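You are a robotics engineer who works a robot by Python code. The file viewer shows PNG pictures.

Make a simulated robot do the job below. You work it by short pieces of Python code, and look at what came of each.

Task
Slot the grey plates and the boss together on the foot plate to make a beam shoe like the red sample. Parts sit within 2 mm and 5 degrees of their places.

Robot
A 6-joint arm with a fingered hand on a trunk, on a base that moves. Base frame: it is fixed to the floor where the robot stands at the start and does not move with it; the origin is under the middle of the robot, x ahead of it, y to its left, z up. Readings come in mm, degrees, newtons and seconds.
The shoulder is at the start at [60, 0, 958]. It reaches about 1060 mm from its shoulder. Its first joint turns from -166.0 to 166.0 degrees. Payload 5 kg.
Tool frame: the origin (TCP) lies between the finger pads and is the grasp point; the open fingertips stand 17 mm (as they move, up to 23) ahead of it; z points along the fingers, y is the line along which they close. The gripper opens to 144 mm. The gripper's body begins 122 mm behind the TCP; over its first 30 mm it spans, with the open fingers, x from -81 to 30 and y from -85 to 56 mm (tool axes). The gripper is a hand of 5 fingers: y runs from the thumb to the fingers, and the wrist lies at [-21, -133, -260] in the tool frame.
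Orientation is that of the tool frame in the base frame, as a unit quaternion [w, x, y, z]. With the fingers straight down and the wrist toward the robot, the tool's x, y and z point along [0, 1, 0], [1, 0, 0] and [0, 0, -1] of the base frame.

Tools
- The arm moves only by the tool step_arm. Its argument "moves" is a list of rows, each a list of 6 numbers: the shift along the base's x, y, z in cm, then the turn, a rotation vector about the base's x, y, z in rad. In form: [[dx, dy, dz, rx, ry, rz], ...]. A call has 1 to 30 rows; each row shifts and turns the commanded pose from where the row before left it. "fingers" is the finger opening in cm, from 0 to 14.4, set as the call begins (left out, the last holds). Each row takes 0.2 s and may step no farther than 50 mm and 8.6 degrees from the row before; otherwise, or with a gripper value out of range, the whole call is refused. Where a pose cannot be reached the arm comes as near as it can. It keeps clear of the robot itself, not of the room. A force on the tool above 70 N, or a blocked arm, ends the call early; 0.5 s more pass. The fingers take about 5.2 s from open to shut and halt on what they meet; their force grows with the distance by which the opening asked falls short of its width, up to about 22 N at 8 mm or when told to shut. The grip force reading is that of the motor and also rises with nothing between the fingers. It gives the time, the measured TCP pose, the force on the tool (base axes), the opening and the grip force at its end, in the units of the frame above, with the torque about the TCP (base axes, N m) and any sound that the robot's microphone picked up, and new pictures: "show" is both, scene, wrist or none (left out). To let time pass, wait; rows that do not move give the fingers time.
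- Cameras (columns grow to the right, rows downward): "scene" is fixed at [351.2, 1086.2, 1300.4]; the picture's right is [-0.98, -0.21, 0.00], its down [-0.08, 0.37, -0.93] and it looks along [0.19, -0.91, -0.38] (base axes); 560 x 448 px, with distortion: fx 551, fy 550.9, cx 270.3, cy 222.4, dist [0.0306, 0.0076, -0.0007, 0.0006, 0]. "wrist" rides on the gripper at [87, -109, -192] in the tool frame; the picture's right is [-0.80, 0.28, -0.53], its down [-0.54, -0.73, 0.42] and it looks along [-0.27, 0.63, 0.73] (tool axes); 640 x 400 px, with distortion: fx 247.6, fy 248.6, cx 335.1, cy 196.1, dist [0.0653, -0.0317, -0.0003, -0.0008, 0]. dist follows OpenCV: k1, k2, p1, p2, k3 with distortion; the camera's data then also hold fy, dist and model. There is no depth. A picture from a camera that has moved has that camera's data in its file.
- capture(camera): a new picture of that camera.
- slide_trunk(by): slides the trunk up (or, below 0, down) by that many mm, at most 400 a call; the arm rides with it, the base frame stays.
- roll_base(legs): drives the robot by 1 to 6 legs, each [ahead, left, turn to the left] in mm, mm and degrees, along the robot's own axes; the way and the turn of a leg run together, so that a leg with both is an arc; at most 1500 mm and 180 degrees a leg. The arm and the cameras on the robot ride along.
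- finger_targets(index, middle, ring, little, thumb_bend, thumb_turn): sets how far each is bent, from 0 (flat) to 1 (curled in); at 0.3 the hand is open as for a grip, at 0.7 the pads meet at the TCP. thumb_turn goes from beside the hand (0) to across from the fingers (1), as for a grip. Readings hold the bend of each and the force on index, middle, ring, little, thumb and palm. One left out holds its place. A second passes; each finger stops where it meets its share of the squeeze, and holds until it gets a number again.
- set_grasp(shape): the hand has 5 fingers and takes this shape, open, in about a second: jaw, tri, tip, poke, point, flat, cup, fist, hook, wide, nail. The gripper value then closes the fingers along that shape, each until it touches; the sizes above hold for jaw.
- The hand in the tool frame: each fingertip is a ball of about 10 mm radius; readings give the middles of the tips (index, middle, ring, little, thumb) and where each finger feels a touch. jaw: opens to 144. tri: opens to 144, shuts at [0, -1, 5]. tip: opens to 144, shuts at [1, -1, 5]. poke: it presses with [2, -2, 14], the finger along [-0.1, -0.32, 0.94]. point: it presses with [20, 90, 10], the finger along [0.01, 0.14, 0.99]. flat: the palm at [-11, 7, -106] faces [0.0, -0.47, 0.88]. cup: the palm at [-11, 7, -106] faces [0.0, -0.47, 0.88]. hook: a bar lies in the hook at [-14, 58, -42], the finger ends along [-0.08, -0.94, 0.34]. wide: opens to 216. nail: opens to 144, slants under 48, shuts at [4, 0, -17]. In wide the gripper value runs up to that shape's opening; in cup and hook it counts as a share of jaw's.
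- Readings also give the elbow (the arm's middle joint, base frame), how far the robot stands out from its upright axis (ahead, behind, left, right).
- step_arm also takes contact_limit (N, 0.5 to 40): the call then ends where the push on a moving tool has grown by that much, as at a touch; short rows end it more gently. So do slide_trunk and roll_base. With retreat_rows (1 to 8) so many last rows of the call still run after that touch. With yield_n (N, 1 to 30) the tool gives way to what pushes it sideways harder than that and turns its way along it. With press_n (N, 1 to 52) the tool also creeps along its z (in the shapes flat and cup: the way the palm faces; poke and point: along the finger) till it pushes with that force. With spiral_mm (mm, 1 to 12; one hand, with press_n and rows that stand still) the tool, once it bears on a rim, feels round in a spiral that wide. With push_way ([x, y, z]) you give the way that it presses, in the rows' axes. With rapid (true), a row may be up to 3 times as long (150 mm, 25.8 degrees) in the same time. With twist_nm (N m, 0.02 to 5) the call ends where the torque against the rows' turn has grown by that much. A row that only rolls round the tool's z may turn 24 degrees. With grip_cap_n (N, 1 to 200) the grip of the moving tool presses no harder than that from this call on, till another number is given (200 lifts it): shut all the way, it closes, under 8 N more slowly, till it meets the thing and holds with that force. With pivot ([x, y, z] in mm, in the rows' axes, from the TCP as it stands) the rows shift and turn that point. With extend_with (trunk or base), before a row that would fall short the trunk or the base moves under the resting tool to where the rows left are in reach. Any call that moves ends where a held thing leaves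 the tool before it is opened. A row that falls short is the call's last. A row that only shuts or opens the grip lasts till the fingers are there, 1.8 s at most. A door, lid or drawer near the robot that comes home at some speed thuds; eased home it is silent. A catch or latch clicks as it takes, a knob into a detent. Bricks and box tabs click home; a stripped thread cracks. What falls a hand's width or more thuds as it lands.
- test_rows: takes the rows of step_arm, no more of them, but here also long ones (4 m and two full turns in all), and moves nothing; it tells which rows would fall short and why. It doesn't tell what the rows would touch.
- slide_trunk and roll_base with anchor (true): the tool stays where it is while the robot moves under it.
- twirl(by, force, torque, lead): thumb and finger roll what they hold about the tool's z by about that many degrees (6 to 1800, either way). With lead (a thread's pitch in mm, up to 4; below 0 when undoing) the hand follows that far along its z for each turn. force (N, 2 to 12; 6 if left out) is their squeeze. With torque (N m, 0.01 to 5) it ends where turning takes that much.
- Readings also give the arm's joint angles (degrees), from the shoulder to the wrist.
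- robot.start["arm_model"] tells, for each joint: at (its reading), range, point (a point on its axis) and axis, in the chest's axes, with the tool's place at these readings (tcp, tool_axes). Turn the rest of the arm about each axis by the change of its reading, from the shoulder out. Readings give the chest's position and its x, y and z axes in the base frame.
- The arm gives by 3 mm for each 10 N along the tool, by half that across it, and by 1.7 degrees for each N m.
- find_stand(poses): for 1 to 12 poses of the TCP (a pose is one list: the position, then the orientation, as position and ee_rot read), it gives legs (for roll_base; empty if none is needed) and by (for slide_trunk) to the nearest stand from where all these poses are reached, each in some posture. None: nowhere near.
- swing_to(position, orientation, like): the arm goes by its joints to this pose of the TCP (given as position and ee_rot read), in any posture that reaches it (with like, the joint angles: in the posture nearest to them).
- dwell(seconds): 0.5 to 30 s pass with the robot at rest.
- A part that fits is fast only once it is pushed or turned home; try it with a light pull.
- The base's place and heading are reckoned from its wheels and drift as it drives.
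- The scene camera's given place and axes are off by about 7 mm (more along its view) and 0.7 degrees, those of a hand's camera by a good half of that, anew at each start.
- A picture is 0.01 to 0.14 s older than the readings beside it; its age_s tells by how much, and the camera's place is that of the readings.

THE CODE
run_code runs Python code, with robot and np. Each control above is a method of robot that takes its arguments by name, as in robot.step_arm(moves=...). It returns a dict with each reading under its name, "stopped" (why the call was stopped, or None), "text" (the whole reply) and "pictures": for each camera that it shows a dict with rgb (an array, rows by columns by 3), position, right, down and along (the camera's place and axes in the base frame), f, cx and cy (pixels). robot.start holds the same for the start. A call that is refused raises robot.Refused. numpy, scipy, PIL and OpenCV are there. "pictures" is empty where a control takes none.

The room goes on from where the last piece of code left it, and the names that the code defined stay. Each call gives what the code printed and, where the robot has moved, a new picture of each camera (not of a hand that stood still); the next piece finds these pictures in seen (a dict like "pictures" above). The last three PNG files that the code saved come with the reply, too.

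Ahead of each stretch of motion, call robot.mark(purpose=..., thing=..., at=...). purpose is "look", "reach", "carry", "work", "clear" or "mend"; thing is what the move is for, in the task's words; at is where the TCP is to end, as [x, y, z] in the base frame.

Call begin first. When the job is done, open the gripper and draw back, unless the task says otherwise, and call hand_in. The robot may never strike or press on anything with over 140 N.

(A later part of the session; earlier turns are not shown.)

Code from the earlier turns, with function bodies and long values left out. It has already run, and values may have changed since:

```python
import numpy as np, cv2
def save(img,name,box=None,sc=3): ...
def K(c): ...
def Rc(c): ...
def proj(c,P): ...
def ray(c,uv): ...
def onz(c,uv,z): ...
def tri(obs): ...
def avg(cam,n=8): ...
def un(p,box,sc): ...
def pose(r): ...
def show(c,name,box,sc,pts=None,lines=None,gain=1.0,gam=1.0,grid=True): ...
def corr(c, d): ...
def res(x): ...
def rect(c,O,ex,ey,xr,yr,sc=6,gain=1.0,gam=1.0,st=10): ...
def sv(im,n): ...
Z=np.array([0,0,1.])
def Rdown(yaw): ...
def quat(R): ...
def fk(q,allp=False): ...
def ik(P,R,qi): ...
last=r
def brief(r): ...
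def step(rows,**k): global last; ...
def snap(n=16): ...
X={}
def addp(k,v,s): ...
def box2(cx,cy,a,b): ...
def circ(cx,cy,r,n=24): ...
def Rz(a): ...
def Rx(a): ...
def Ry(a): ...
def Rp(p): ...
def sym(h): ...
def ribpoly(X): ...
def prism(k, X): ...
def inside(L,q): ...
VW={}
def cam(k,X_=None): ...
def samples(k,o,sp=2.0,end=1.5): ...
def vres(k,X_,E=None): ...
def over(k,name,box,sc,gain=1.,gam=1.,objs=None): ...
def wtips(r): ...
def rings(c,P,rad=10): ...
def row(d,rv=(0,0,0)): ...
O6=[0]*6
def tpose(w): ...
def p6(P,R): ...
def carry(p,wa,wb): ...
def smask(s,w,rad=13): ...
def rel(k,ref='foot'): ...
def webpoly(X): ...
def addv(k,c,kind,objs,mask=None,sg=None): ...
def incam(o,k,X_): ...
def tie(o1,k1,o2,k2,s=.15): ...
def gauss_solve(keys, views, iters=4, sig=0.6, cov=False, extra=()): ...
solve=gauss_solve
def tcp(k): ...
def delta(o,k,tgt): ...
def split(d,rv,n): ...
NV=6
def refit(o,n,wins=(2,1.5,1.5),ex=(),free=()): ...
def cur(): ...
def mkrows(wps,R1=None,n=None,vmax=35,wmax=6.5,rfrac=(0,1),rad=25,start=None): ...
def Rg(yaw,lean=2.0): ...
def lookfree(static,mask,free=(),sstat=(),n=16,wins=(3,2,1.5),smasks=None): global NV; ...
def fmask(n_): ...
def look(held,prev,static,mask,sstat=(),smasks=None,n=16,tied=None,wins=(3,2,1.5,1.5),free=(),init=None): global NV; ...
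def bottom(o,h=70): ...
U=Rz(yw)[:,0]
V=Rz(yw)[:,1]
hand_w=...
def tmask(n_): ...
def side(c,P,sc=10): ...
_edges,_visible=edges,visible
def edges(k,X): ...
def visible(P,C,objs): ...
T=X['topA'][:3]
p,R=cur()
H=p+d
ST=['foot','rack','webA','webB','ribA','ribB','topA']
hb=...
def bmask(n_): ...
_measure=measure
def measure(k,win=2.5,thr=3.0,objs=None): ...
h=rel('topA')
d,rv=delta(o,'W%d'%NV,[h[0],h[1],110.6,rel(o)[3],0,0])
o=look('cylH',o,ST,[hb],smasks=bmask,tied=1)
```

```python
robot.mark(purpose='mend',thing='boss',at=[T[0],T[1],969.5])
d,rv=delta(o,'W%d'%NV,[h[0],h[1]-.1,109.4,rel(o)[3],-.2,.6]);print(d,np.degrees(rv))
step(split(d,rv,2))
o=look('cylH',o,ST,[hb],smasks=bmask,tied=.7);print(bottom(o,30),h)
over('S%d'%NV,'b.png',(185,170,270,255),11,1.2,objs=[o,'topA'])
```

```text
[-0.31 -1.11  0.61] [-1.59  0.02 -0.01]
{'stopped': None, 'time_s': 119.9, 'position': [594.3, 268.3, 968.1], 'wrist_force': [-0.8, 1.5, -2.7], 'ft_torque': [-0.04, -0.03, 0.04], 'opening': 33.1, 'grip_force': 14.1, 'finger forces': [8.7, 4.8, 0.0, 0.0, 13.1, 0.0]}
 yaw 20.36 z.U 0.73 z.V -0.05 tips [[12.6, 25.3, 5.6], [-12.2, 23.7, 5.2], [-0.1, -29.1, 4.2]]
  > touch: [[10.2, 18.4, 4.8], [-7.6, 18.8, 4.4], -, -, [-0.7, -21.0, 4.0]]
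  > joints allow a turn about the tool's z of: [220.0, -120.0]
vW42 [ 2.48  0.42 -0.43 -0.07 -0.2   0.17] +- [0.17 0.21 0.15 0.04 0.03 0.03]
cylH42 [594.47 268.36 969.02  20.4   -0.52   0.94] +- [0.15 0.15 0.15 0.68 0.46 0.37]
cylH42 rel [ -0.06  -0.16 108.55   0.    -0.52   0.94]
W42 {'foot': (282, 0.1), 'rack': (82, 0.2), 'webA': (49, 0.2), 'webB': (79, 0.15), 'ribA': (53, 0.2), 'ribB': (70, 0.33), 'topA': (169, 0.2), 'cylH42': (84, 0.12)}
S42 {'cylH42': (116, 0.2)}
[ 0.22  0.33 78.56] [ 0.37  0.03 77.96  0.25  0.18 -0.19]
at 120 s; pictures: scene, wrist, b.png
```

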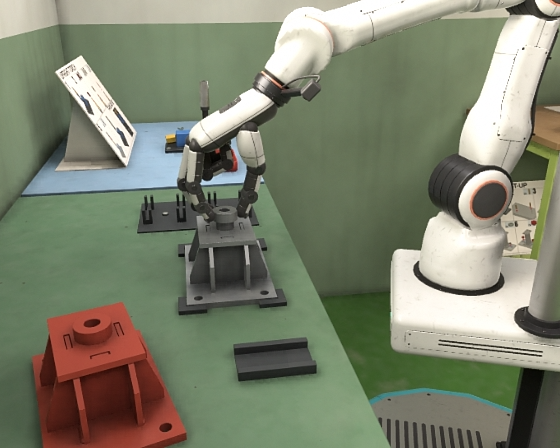

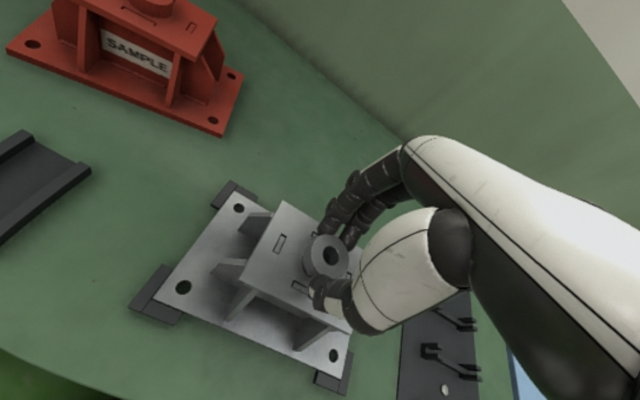

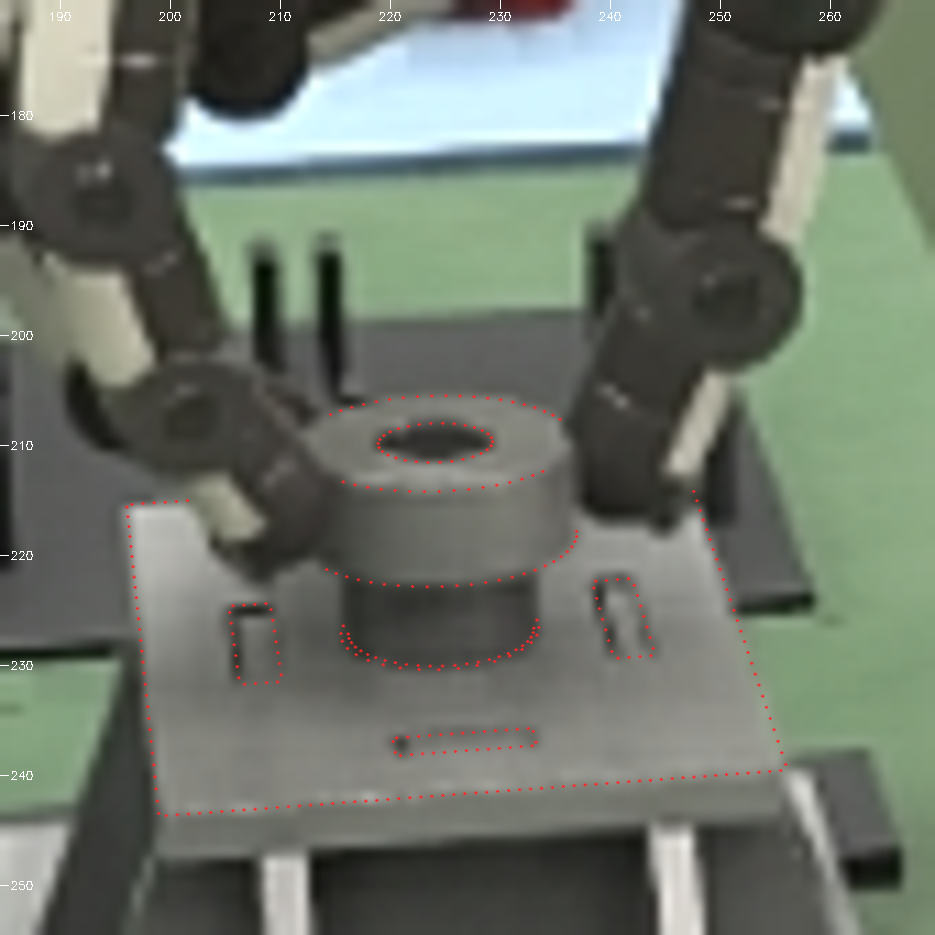

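```python
robot.mark(purpose='carry',thing='boss',at=[T[0],T[1],953.5])
step([row(-1.2*Z-.25*V)]+[row(-1.2*Z)]*2+[row(-2.4*Z)]*4+[row(-1*Z)]*3,contact_limit=5)
o=look('cylH',o,ST,[hb],smasks=bmask,tied=1);print(bottom(o,30))
over('S%d'%NV,'b.png',(185,170,270,255),11,1.2,objs=[o,'topA'])
```

```text
{'stopped': "stopped in row 5: the force on the tool changed by as much as was asked; the commanded pose now lies on the row's line, as far along as the tool got", 'time_s': 121.4, 'position': [594.8, 266.3, 966.4], 'wrist_force': [0.4, -0.3, -2.4], 'ft_torque': [0.01, -0.02, 0.03], 'opening': 33.1, 'grip_force': 13.9, 'finger forces': [8.7, 5.0, 0.0, 0.0, 13.2, 0.0]}
 yaw 20.36 z.U 0.99 z.V -0.01 tips [[12.6, 25.3, 5.6], [-12.2, 23.7, 5.2], [-0.1, -29.1, 4.2]]
  > touch: [[9.9, 18.4, 5.2], [-8.0, 17.6, 5.2], -, -, [0.0, -21.2, 4.0]]
  > joints allow a turn about the tool's z of: [220.0, -120.0]
  > stopped in row 5: the force on the tool changed by as much as was asked; the commanded pose now lies on the row's line, as far along as the tool got
vW43 [ 0.48 -0.54  0.4  -0.03 -0.19  0.03] +- [0.17 0.21 0.15 0.04 0.03 0.03]
cylH43 [594.55 267.32 966.23  20.43  -1.11   0.82] +- [0.15 0.16 0.16 0.95 0.54 0.42]
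cylH43 rel [ -0.34  -1.16 105.76   0.04  -1.11   0.82]
W43 {'foot': (285, 0.1), 'rack': (81, 0.2), 'webA': (48, 0.2), 'webB': (78, 0.16), 'ribA': (56, 0.2), 'ribB': (74, 0.3), 'topA': (164, 0.3), 'cylH43': (80, 0.12)}
S43 {'cylH43': (92, 0.1)}
[ 0.24 -0.73 75.77]
at 121 s; pictures: scene, wrist, b.png
```

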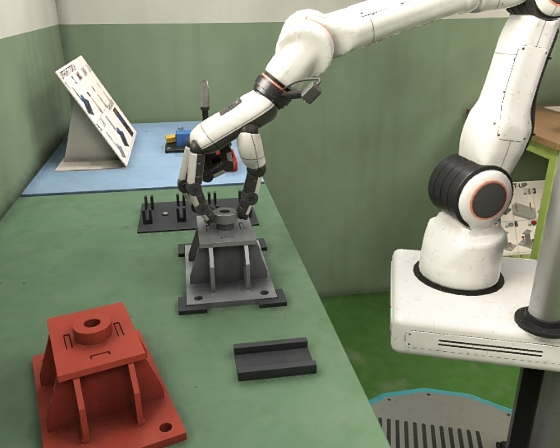

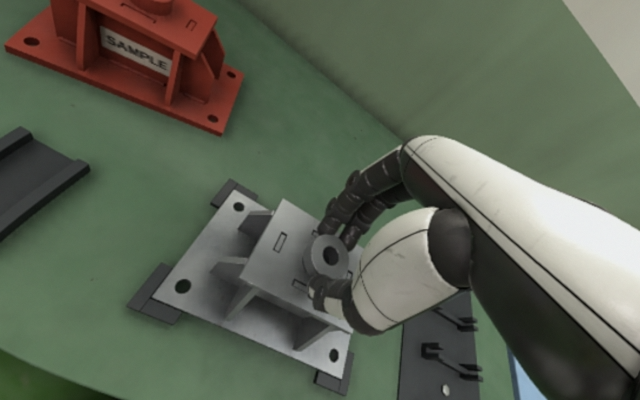

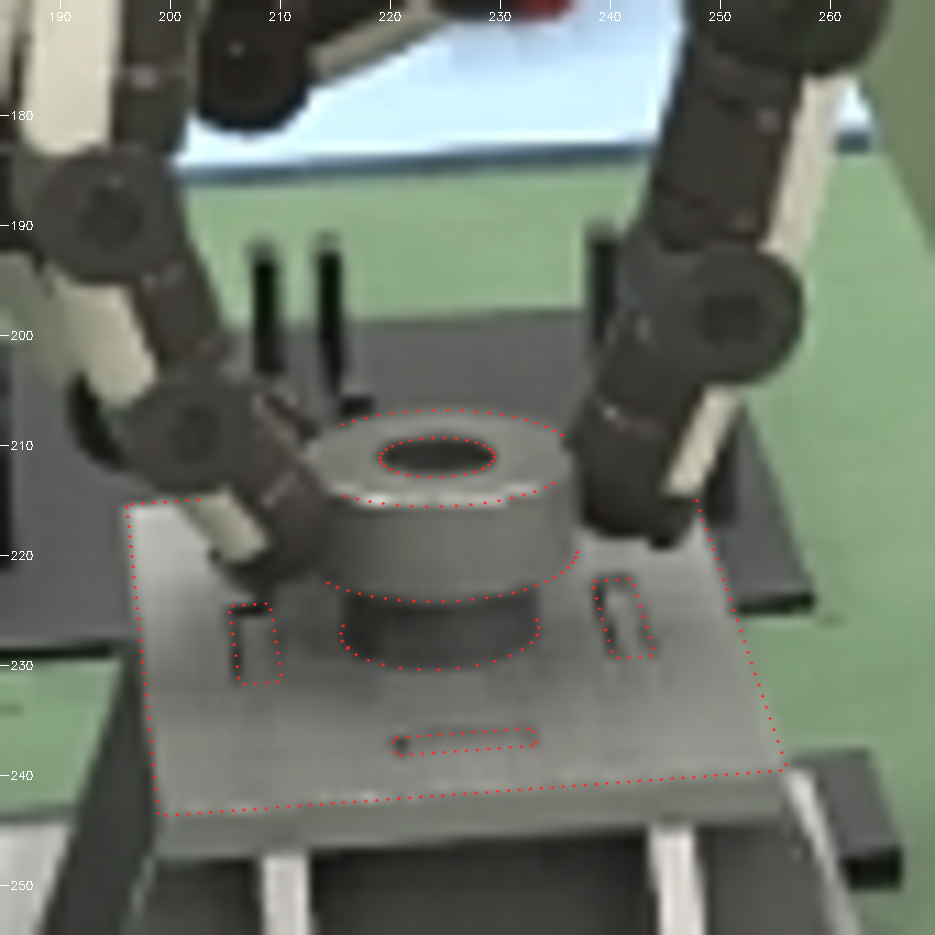

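```python
d,rv=delta(o,'W%d'%NV,[h[0]-.15,h[1]-.2,105.6,rel(o)[3],-.3,.3]);print(d,np.degrees(rv))
step(split(d,rv,2))
o=look('cylH',o,ST,[hb],smasks=bmask,tied=.7);print(bottom(o,30),h)
```

```text
[ 0.18  1.13 -0.16] [-0.77  0.57 -0.01]
{'stopped': None, 'time_s': 122.2, 'position': [594.1, 269.0, 965.8], 'wrist_force': [1.2, -0.4, -1.3], 'ft_torque': [0.0, -0.06, 0.0], 'opening': 33.1, 'grip_force': 14.0, 'finger forces': [8.5, 5.8, 0.0, 0.1, 12.6, 0.0]}
 yaw 20.36 z.U -0.02 z.V -0.57 tips [[12.6, 25.3, 5.6], [-12.2, 23.7, 5.2], [-0.1, -29.1, 4.2]]
  > touch: [[10.3, 19.0, 5.0], [-8.5, 18.0, 5.0], -, -, [-1.1, -21.4, 4.0]]
  > joints allow a turn about the tool's z of: [220.0, -120.0]
vW44 [ 0.57 -0.16  0.37 -0.03 -0.29  0.08] +- [0.17 0.21 0.15 0.04 0.03 0.03]
cylH44 [594.5  269.07 966.66  20.4   -0.1   -0.65] +- [0.15 0.16 0.16 0.68 0.48 0.39]
cylH44 rel [  0.22   0.5  106.18   0.01  -0.1   -0.65]
W44 {'foot': (289, 0.1), 'rack': (81, 0.2), 'webA': (48, 0.2), 'webB': (77, 0.1), 'ribA': (56, 0.2), 'ribB': (64, 0.3), 'topA': (158, 0.2), 'cylH44': (76, 0.13)}
S44 {'cylH44': (92, 0.1)}
[ 0.27  0.16 76.19] [ 0.37  0.03 77.96  0.25  0.18 -0.19]
at 122 s; pictures: scene, wrist
```

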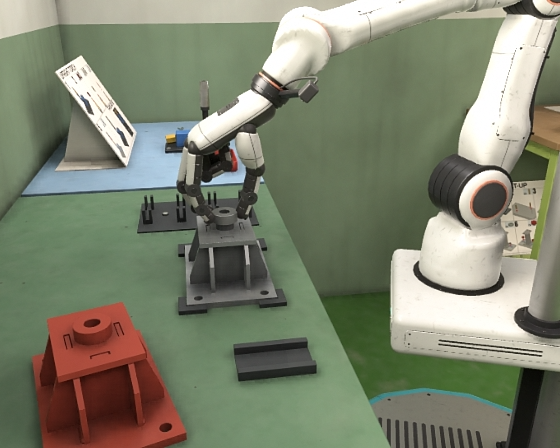

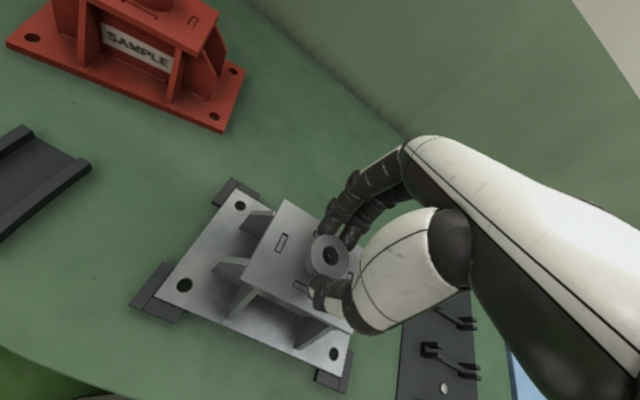

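```python
step([row(-1.2*Z-.3*V)]+[row(-1.2*Z)]*2+[row(-2.4*Z)]*3+[row(-1*Z)]*3,contact_limit=6)
o=look('cylH',o,ST,[hb],smasks=bmask,tied=1);print(bottom(o,30))
over('S%d'%NV,'b.png',(185,170,270,255),11,1.2,objs=[o,'topA'])
```

```text
{'stopped': "stopped in row 9: the force on the tool changed by as much as was asked; the commanded pose now lies on the row's line, as far along as the tool got", 'time_s': 124.8, 'position': [595.8, 266.8, 955.3], 'wrist_force': [0.2, 0.2, -1.3], 'ft_torque': [0.02, -0.01, 0.01], 'opening': 32.3, 'grip_force': 13.9, 'finger forces': [10.0, 5.9, 0.0, 0.0, 12.2, 0.0]}
 yaw 20.36 z.U -0.15 z.V -0.38 tips [[13.3, 25.9, 6.2], [-12.2, 23.7, 5.2], [-0.1, -29.1, 4.2]]
  > touch: [[10.9, 19.4, 7.0], [-7.9, 18.8, 5.3], -, -, [0.1, -20.6, 4.0]]
  > joints allow a turn about the tool's z of: [220.0, 0.0]
  > stopped in row 9: the force on the tool changed by as much as was asked; the commanded pose now lies on the row's line, as far along as the tool got
vW45 [ 2.38 -0.43 -0.22 -0.02 -0.21  0.02] +- [0.17 0.2  0.15 0.04 0.03 0.03]
cylH45 [595.27 268.95 955.64  20.4    0.44  -0.87] +- [0.17 0.15 0.18 0.95 0.63 0.46]
cylH45 rel [ 0.9   0.11 95.16  0.01  0.44 -0.87]
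W45 {'foot': (290, 0.1), 'rack': (83, 0.3), 'webA': (46, 0.1), 'webB': (79, 0.17), 'ribA': (53, 0.2), 'ribB': (66, 0.34), 'topA': (134, 0.2), 'cylH45': (72, 0.13)}
S45 {'cylH45': (89, 0.2)}
[ 0.67 -0.34 65.17]
at 125 s; pictures: scene, wrist, b.png
```

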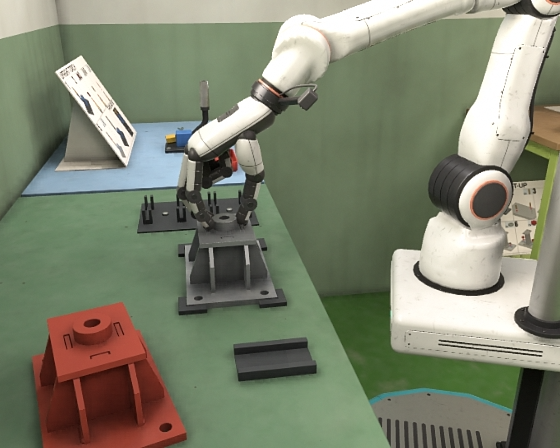

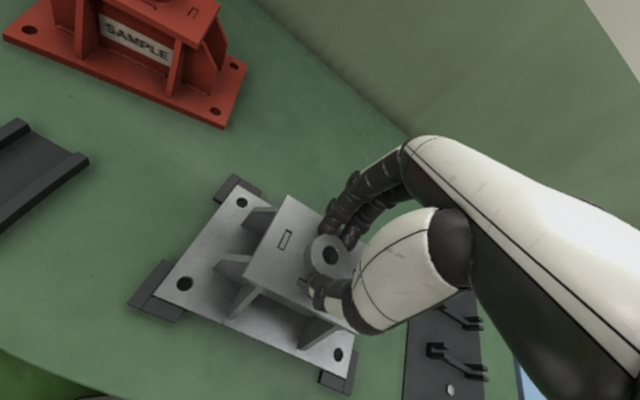

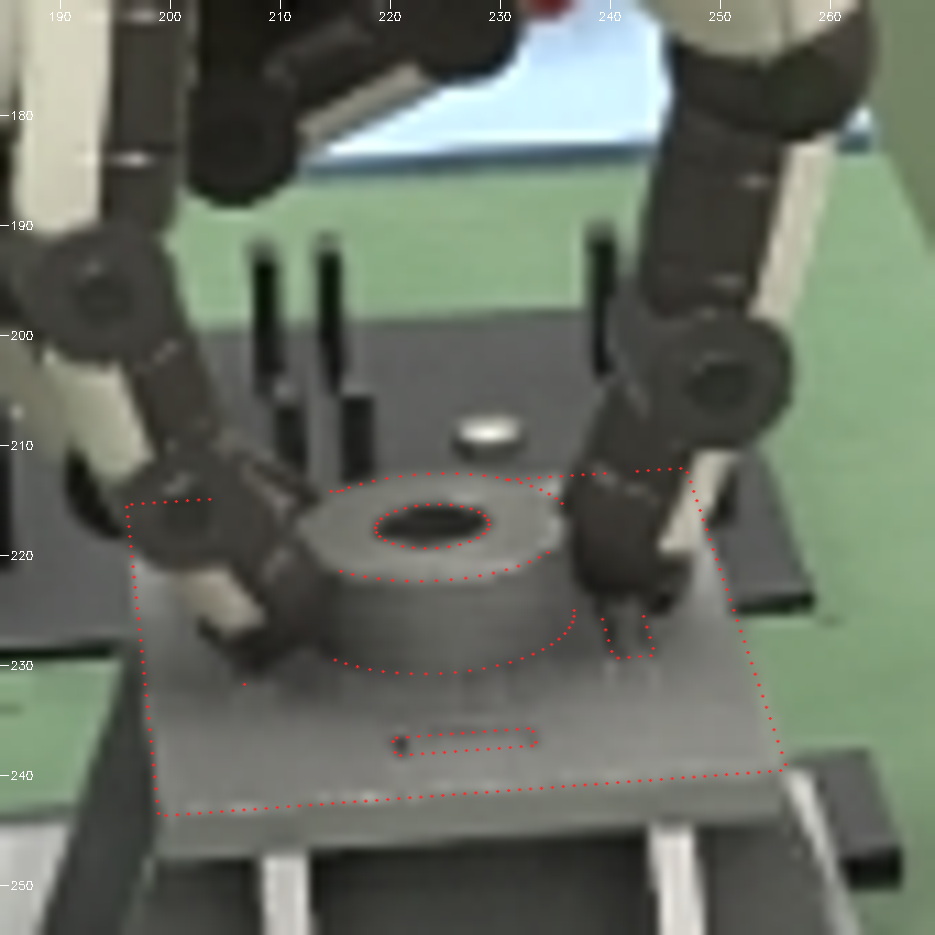

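```python
robot.mark(purpose='clear',thing='boss',at=[545,250,1060])
step([O6,row(.7*Z),row(1*Z),row(1.5*Z),row(2*Z)],fingers=6.0)
hb2=[(316,222),(325,195),(345,165),(405,130),(640,130),(640,400),(535,400),(475,292),(440,312),(385,347),(330,340),(300,315),(302,285),(345,286),(350,272),(360,250),(340,240),(320,230)]
o=look('cylH',o,ST,[hb2],smasks=bmask,init=X[o]-[0,0,1.5,0,0,0]);print(bottom(o,30))
over('S%d'%NV,'b.png',(185,170,270,255),11,1.2,objs=[o,'topA'])
```

```text
{'stopped': None, 'time_s': 127.1, 'position': [594.6, 267.5, 961.1], 'wrist_force': [0.3, 0.4, 0.4], 'ft_torque': [-0.05, -0.02, 0.04], 'opening': 60.3, 'grip_force': 0.0, 'finger forces': [0.0, 0.1, 0.1, 0.2, 0.1, 0.0]}
 yaw 20.36 z.U -0.09 z.V -0.48 tips [[11.7, 39.7, 6.3], [-11.9, 39.9, 5.2], [-0.1, -42.2, 4.3]]
  > joints allow a turn about the tool's z of: [220.0, -120.0]
vW46 [ 1.31  1.11  0.15  0.03 -0.19  0.02] +- [0.17 0.21 0.15 0.04 0.03 0.03]
cylH46 [594.82 268.36 954.21  20.41  -0.12  -0.91] +- [0.13 0.14 0.16 3.   0.51 0.47]
cylH46 rel [ 0.27 -0.28 93.73  0.02 -0.12 -0.91]
W46 {'foot': (286, 0.1), 'rack': (80, 0.2), 'webA': (53, 0.27), 'webB': (77, 0.2), 'ribA': (40, 0.2), 'ribB': (75, 0.36), 'topA': (146, 0.2), 'cylH46': (113, 0.1)}
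S46 {'cylH46': (121, 0.2)}
[ 0.33 -0.76 63.74]
at 127 s; pictures: scene, wrist, b.png
```

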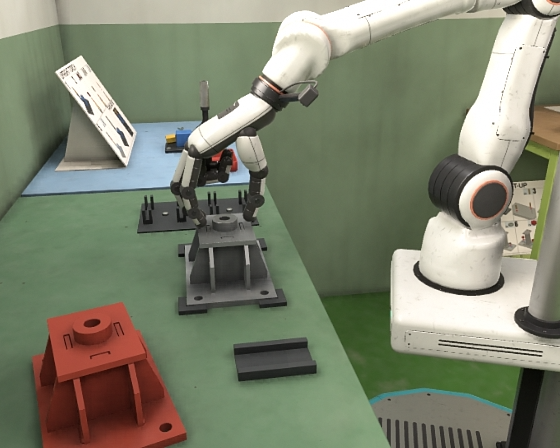

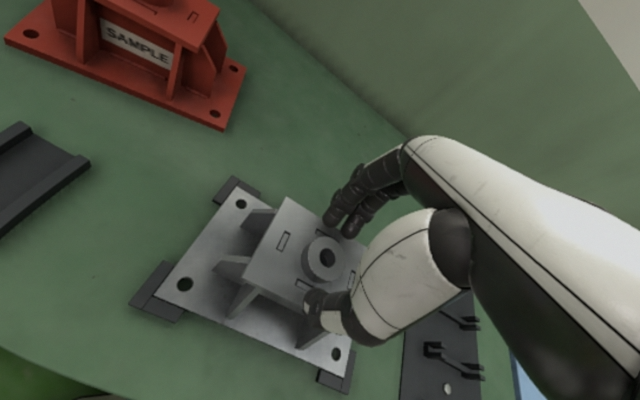

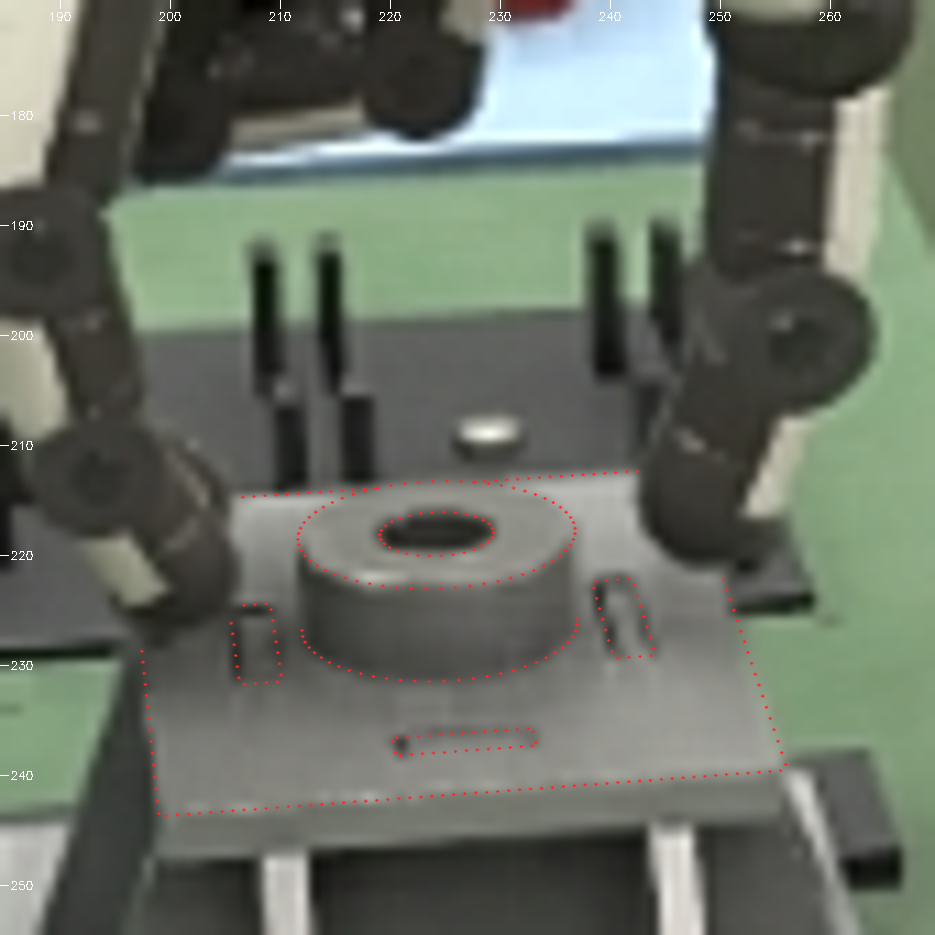

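```python
p,R=cur()
step(mkrows([p+45*Z,p+110*Z-55*U],None,n=9,rad=35),fingers=10.0)
addp('cylA',X[o],[5,5,5,3,3,3])
parts=['webA','webB','ribA','ribB','topA','cylA']
lookfree(['foot','rack']+parts,[hand_w],sstat=parts,free=parts,n=24,wins=(2,1.5,1.5))
for k in parts:print(k,rel(k))
# red sample: boss height over its top plate
cS=cam('S0');cW=cam('W31')
P,e=tri([(cS,(92,322.7)),(cW,(381.5,90))]);print(P,e)
q=onz(cS,[(47,318.5),(123,302),(146,353),(58,376)],938.4);print(q,np.linalg.norm(q-np.roll(q,1,0),axis=1))
ya=np.degrees(np.arctan2(*(q[0]-q[1]+q[3]-q[2])[1::-1]))
addp('topS',np.r_[q.mean(0),ya,0,0],[9,9,9,5,.1,.1]);addp('cylS',np.r_[q.mean(0)+15.5*Z,ya,0,0],[9,9,9,.1,.1,.1])
vs=[]
for k in('S0','W31','W32'):
    VW['r'+k]=dict(c=VW[k]['c'],kind=VW[k]['kind'],objs=['topS','cylS'],mask=[],obs={});vs.append('r'+k)
    if 'v'+k in X:X['vr'+k]=X['v'+k]
for win in(4,3,2,1.5):
    for k in vs:measure(k,win)
    solve(['topS','cylS'],vs)
print('sample',X['topS'],X['cylS'],X['cylS'][:3]-X['topS'][:3],'mine',X['topA'][2],X['cylA'][:3]-X['topA'][:3])
show(cam('S%d'%NV),'a.png',(20,190,300,448),4.5,grid=False);show(cam('W%d'%NV),'b.png',(170,170,380,340),5,gain=1.2,grid=False)
```

```text
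{'stopped': None, 'time_s': 129.2, 'position': [543.7, 248.5, 1071.2], 'wrist_force': [-1.0, 0.0, 0.3], 'ft_torque': [-0.02, -0.02, 0.05], 'opening': 98.6, 'grip_force': 0.2, 'finger forces': [0.0, 0.0, 0.0, 0.1, 0.0, 0.1]}
 yaw 20.36 z.U -0.09 z.V -0.48 tips [[11.6, 60.2, 5.7], [-11.5, 59.5, 4.5], [-0.4, -60.9, 4.0]]
  > joints allow a turn about the tool's z of: [120.0, -110.0]
vW47 [ 0.97  0.78  1.35  0.01 -0.07 -0.02] +- [0.46 0.45 0.29 0.06 0.05 0.04]
webA [619.69 278.04 930.09  19.6    0.15  -0.02] +- [0.36 0.45 0.54 0.32 0.44 0.53]
webB [567.53 258.46 930.53  20.23  -0.53  -0.09] +- [0.34 0.43 0.54 0.16 0.27 0.49]
ribA [609.39 227.17 929.56 108.49  -0.05  -0.19] +- [0.76 0.57 0.83 0.85 0.86 0.66]
ribB [579.41 306.04 929.92 110.69  -1.05  -0.43] +- [0.42 0.39 0.43 0.55 0.6  0.43]
topA [594.66 268.85 938.51  20.65  -0.01  -0.06] +- [0.14 0.18 0.17 0.14 0.23 0.15]
cylA [594.84 268.42 954.24  20.4    0.78  -0.66] +- [0.17 0.21 0.18 3.   0.62 0.53]
W47 {'foot': (196, 0.1), 'rack': (73, 0.1), 'webA': (39, 0.16), 'webB': (69, 0.1), 'ribA': (37, 0.11), 'ribB': (36, 0.06), 'topA': (197, 0.1), 'cylA': (119, 0.11)}
S47 {'webA': (63, 0.17), 'webB': (59, 0.14), 'ribA': (42, 0.2), 'ribB': (91, 0.15), 'topA': (100, 0.1), 'cylA': (120, 0.19)}
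webA [26.96  0.13 69.61 -0.79  0.15 -0.02]
webB [-28.76  -0.05  70.06  -0.16  -0.53  -0.09]
ribA [ -0.42 -43.96  69.08  88.09  -0.05  -0.19]
ribB [-1.04 40.41 69.45 90.3  -1.05 -0.43]
topA [ 0.29  0.23 78.04  0.25 -0.01 -0.06]
cylA [ 0.32 -0.23 93.77  0.    0.78 -0.66]
[655.94 601.75 955.17] [array([-0.34, -0.91]), array([-0.82,  0.4 ])]
[[726.94 581.29 938.4 ]
 [654.42 528.58 938.4 ]
 [582.64 623.89 938.4 ]
 [654.95 677.02 938.4 ]] [119.77  89.65 119.32  89.73]
sample [655.77 602.73 938.77  37.06  -0.15   0.03] [655.74 602.64 954.57  36.16  -0.07  -0.03] [-0.03 -0.08 15.8 ] mine 938.5095325921626 [ 0.18 -0.42 15.73]
at 129 s; pictures: scene, wrist, a.png, b.png
```

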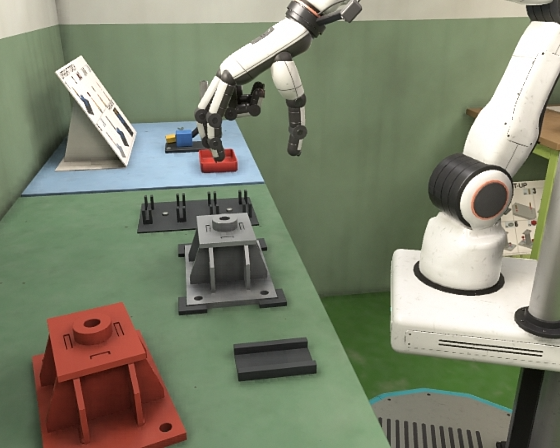

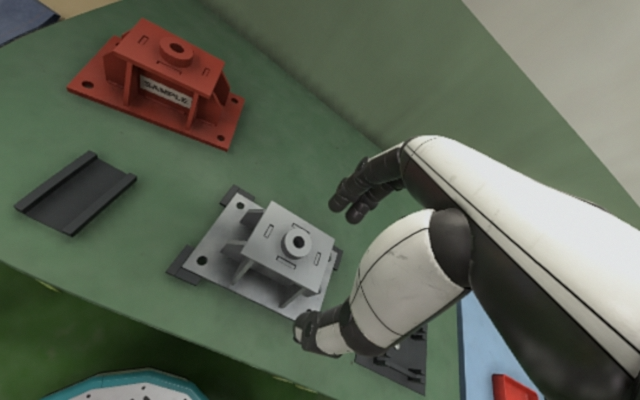

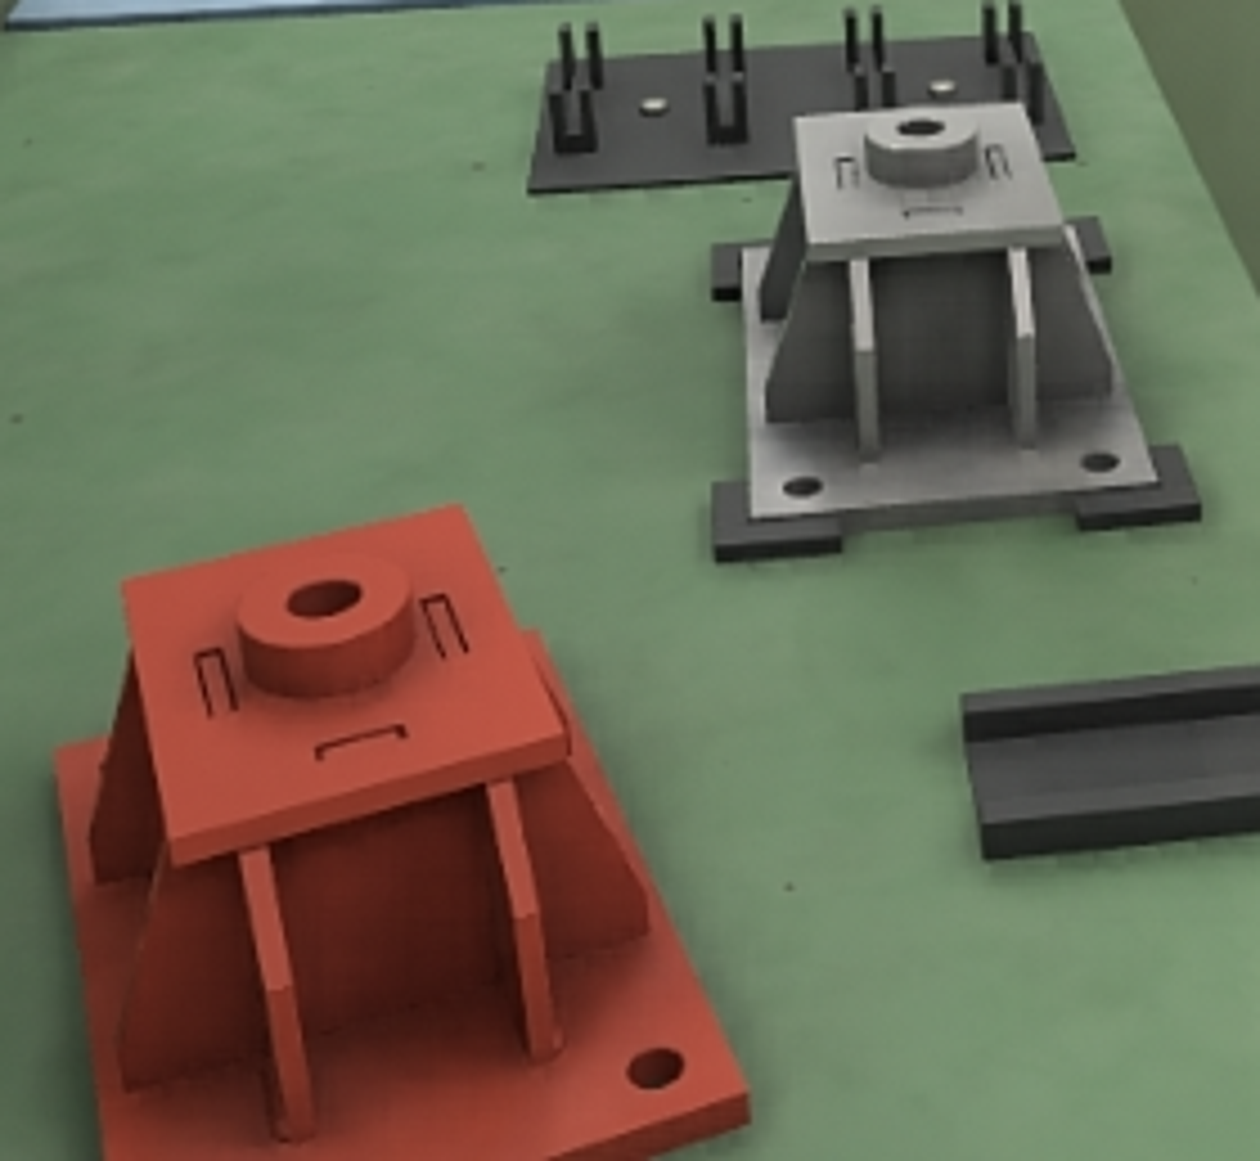

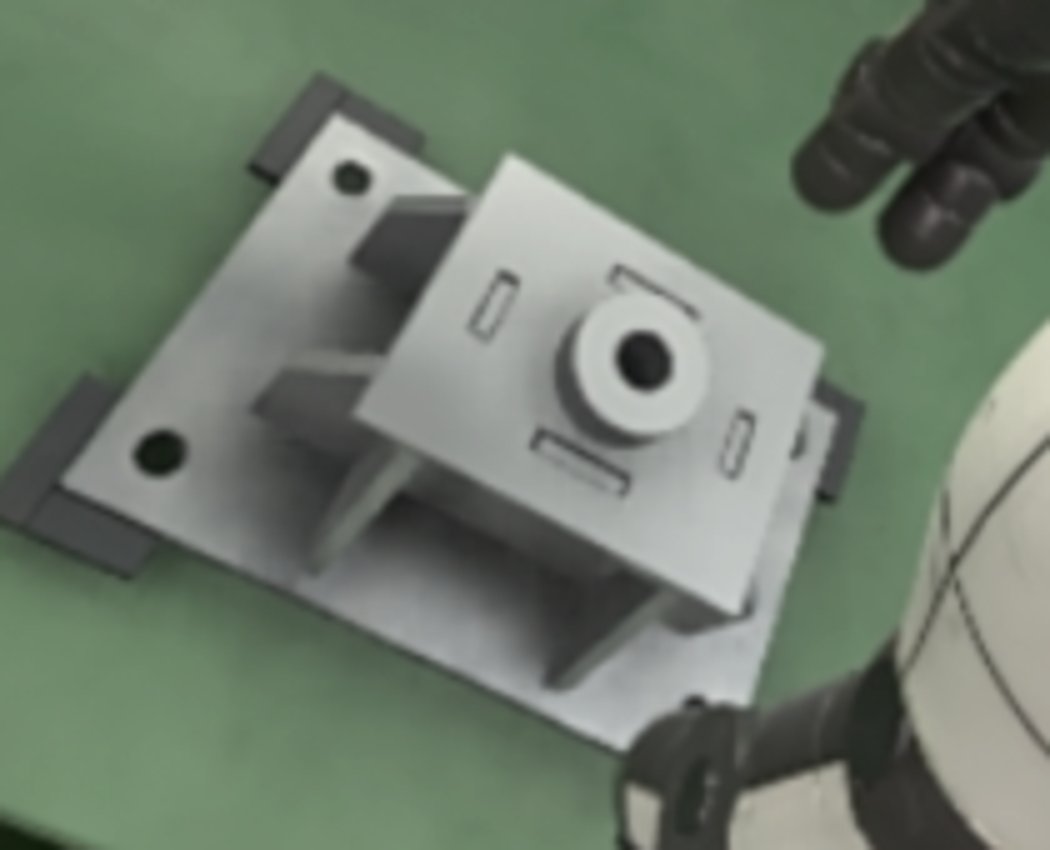

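Request:
hand_in()

```text
Handed in.
```

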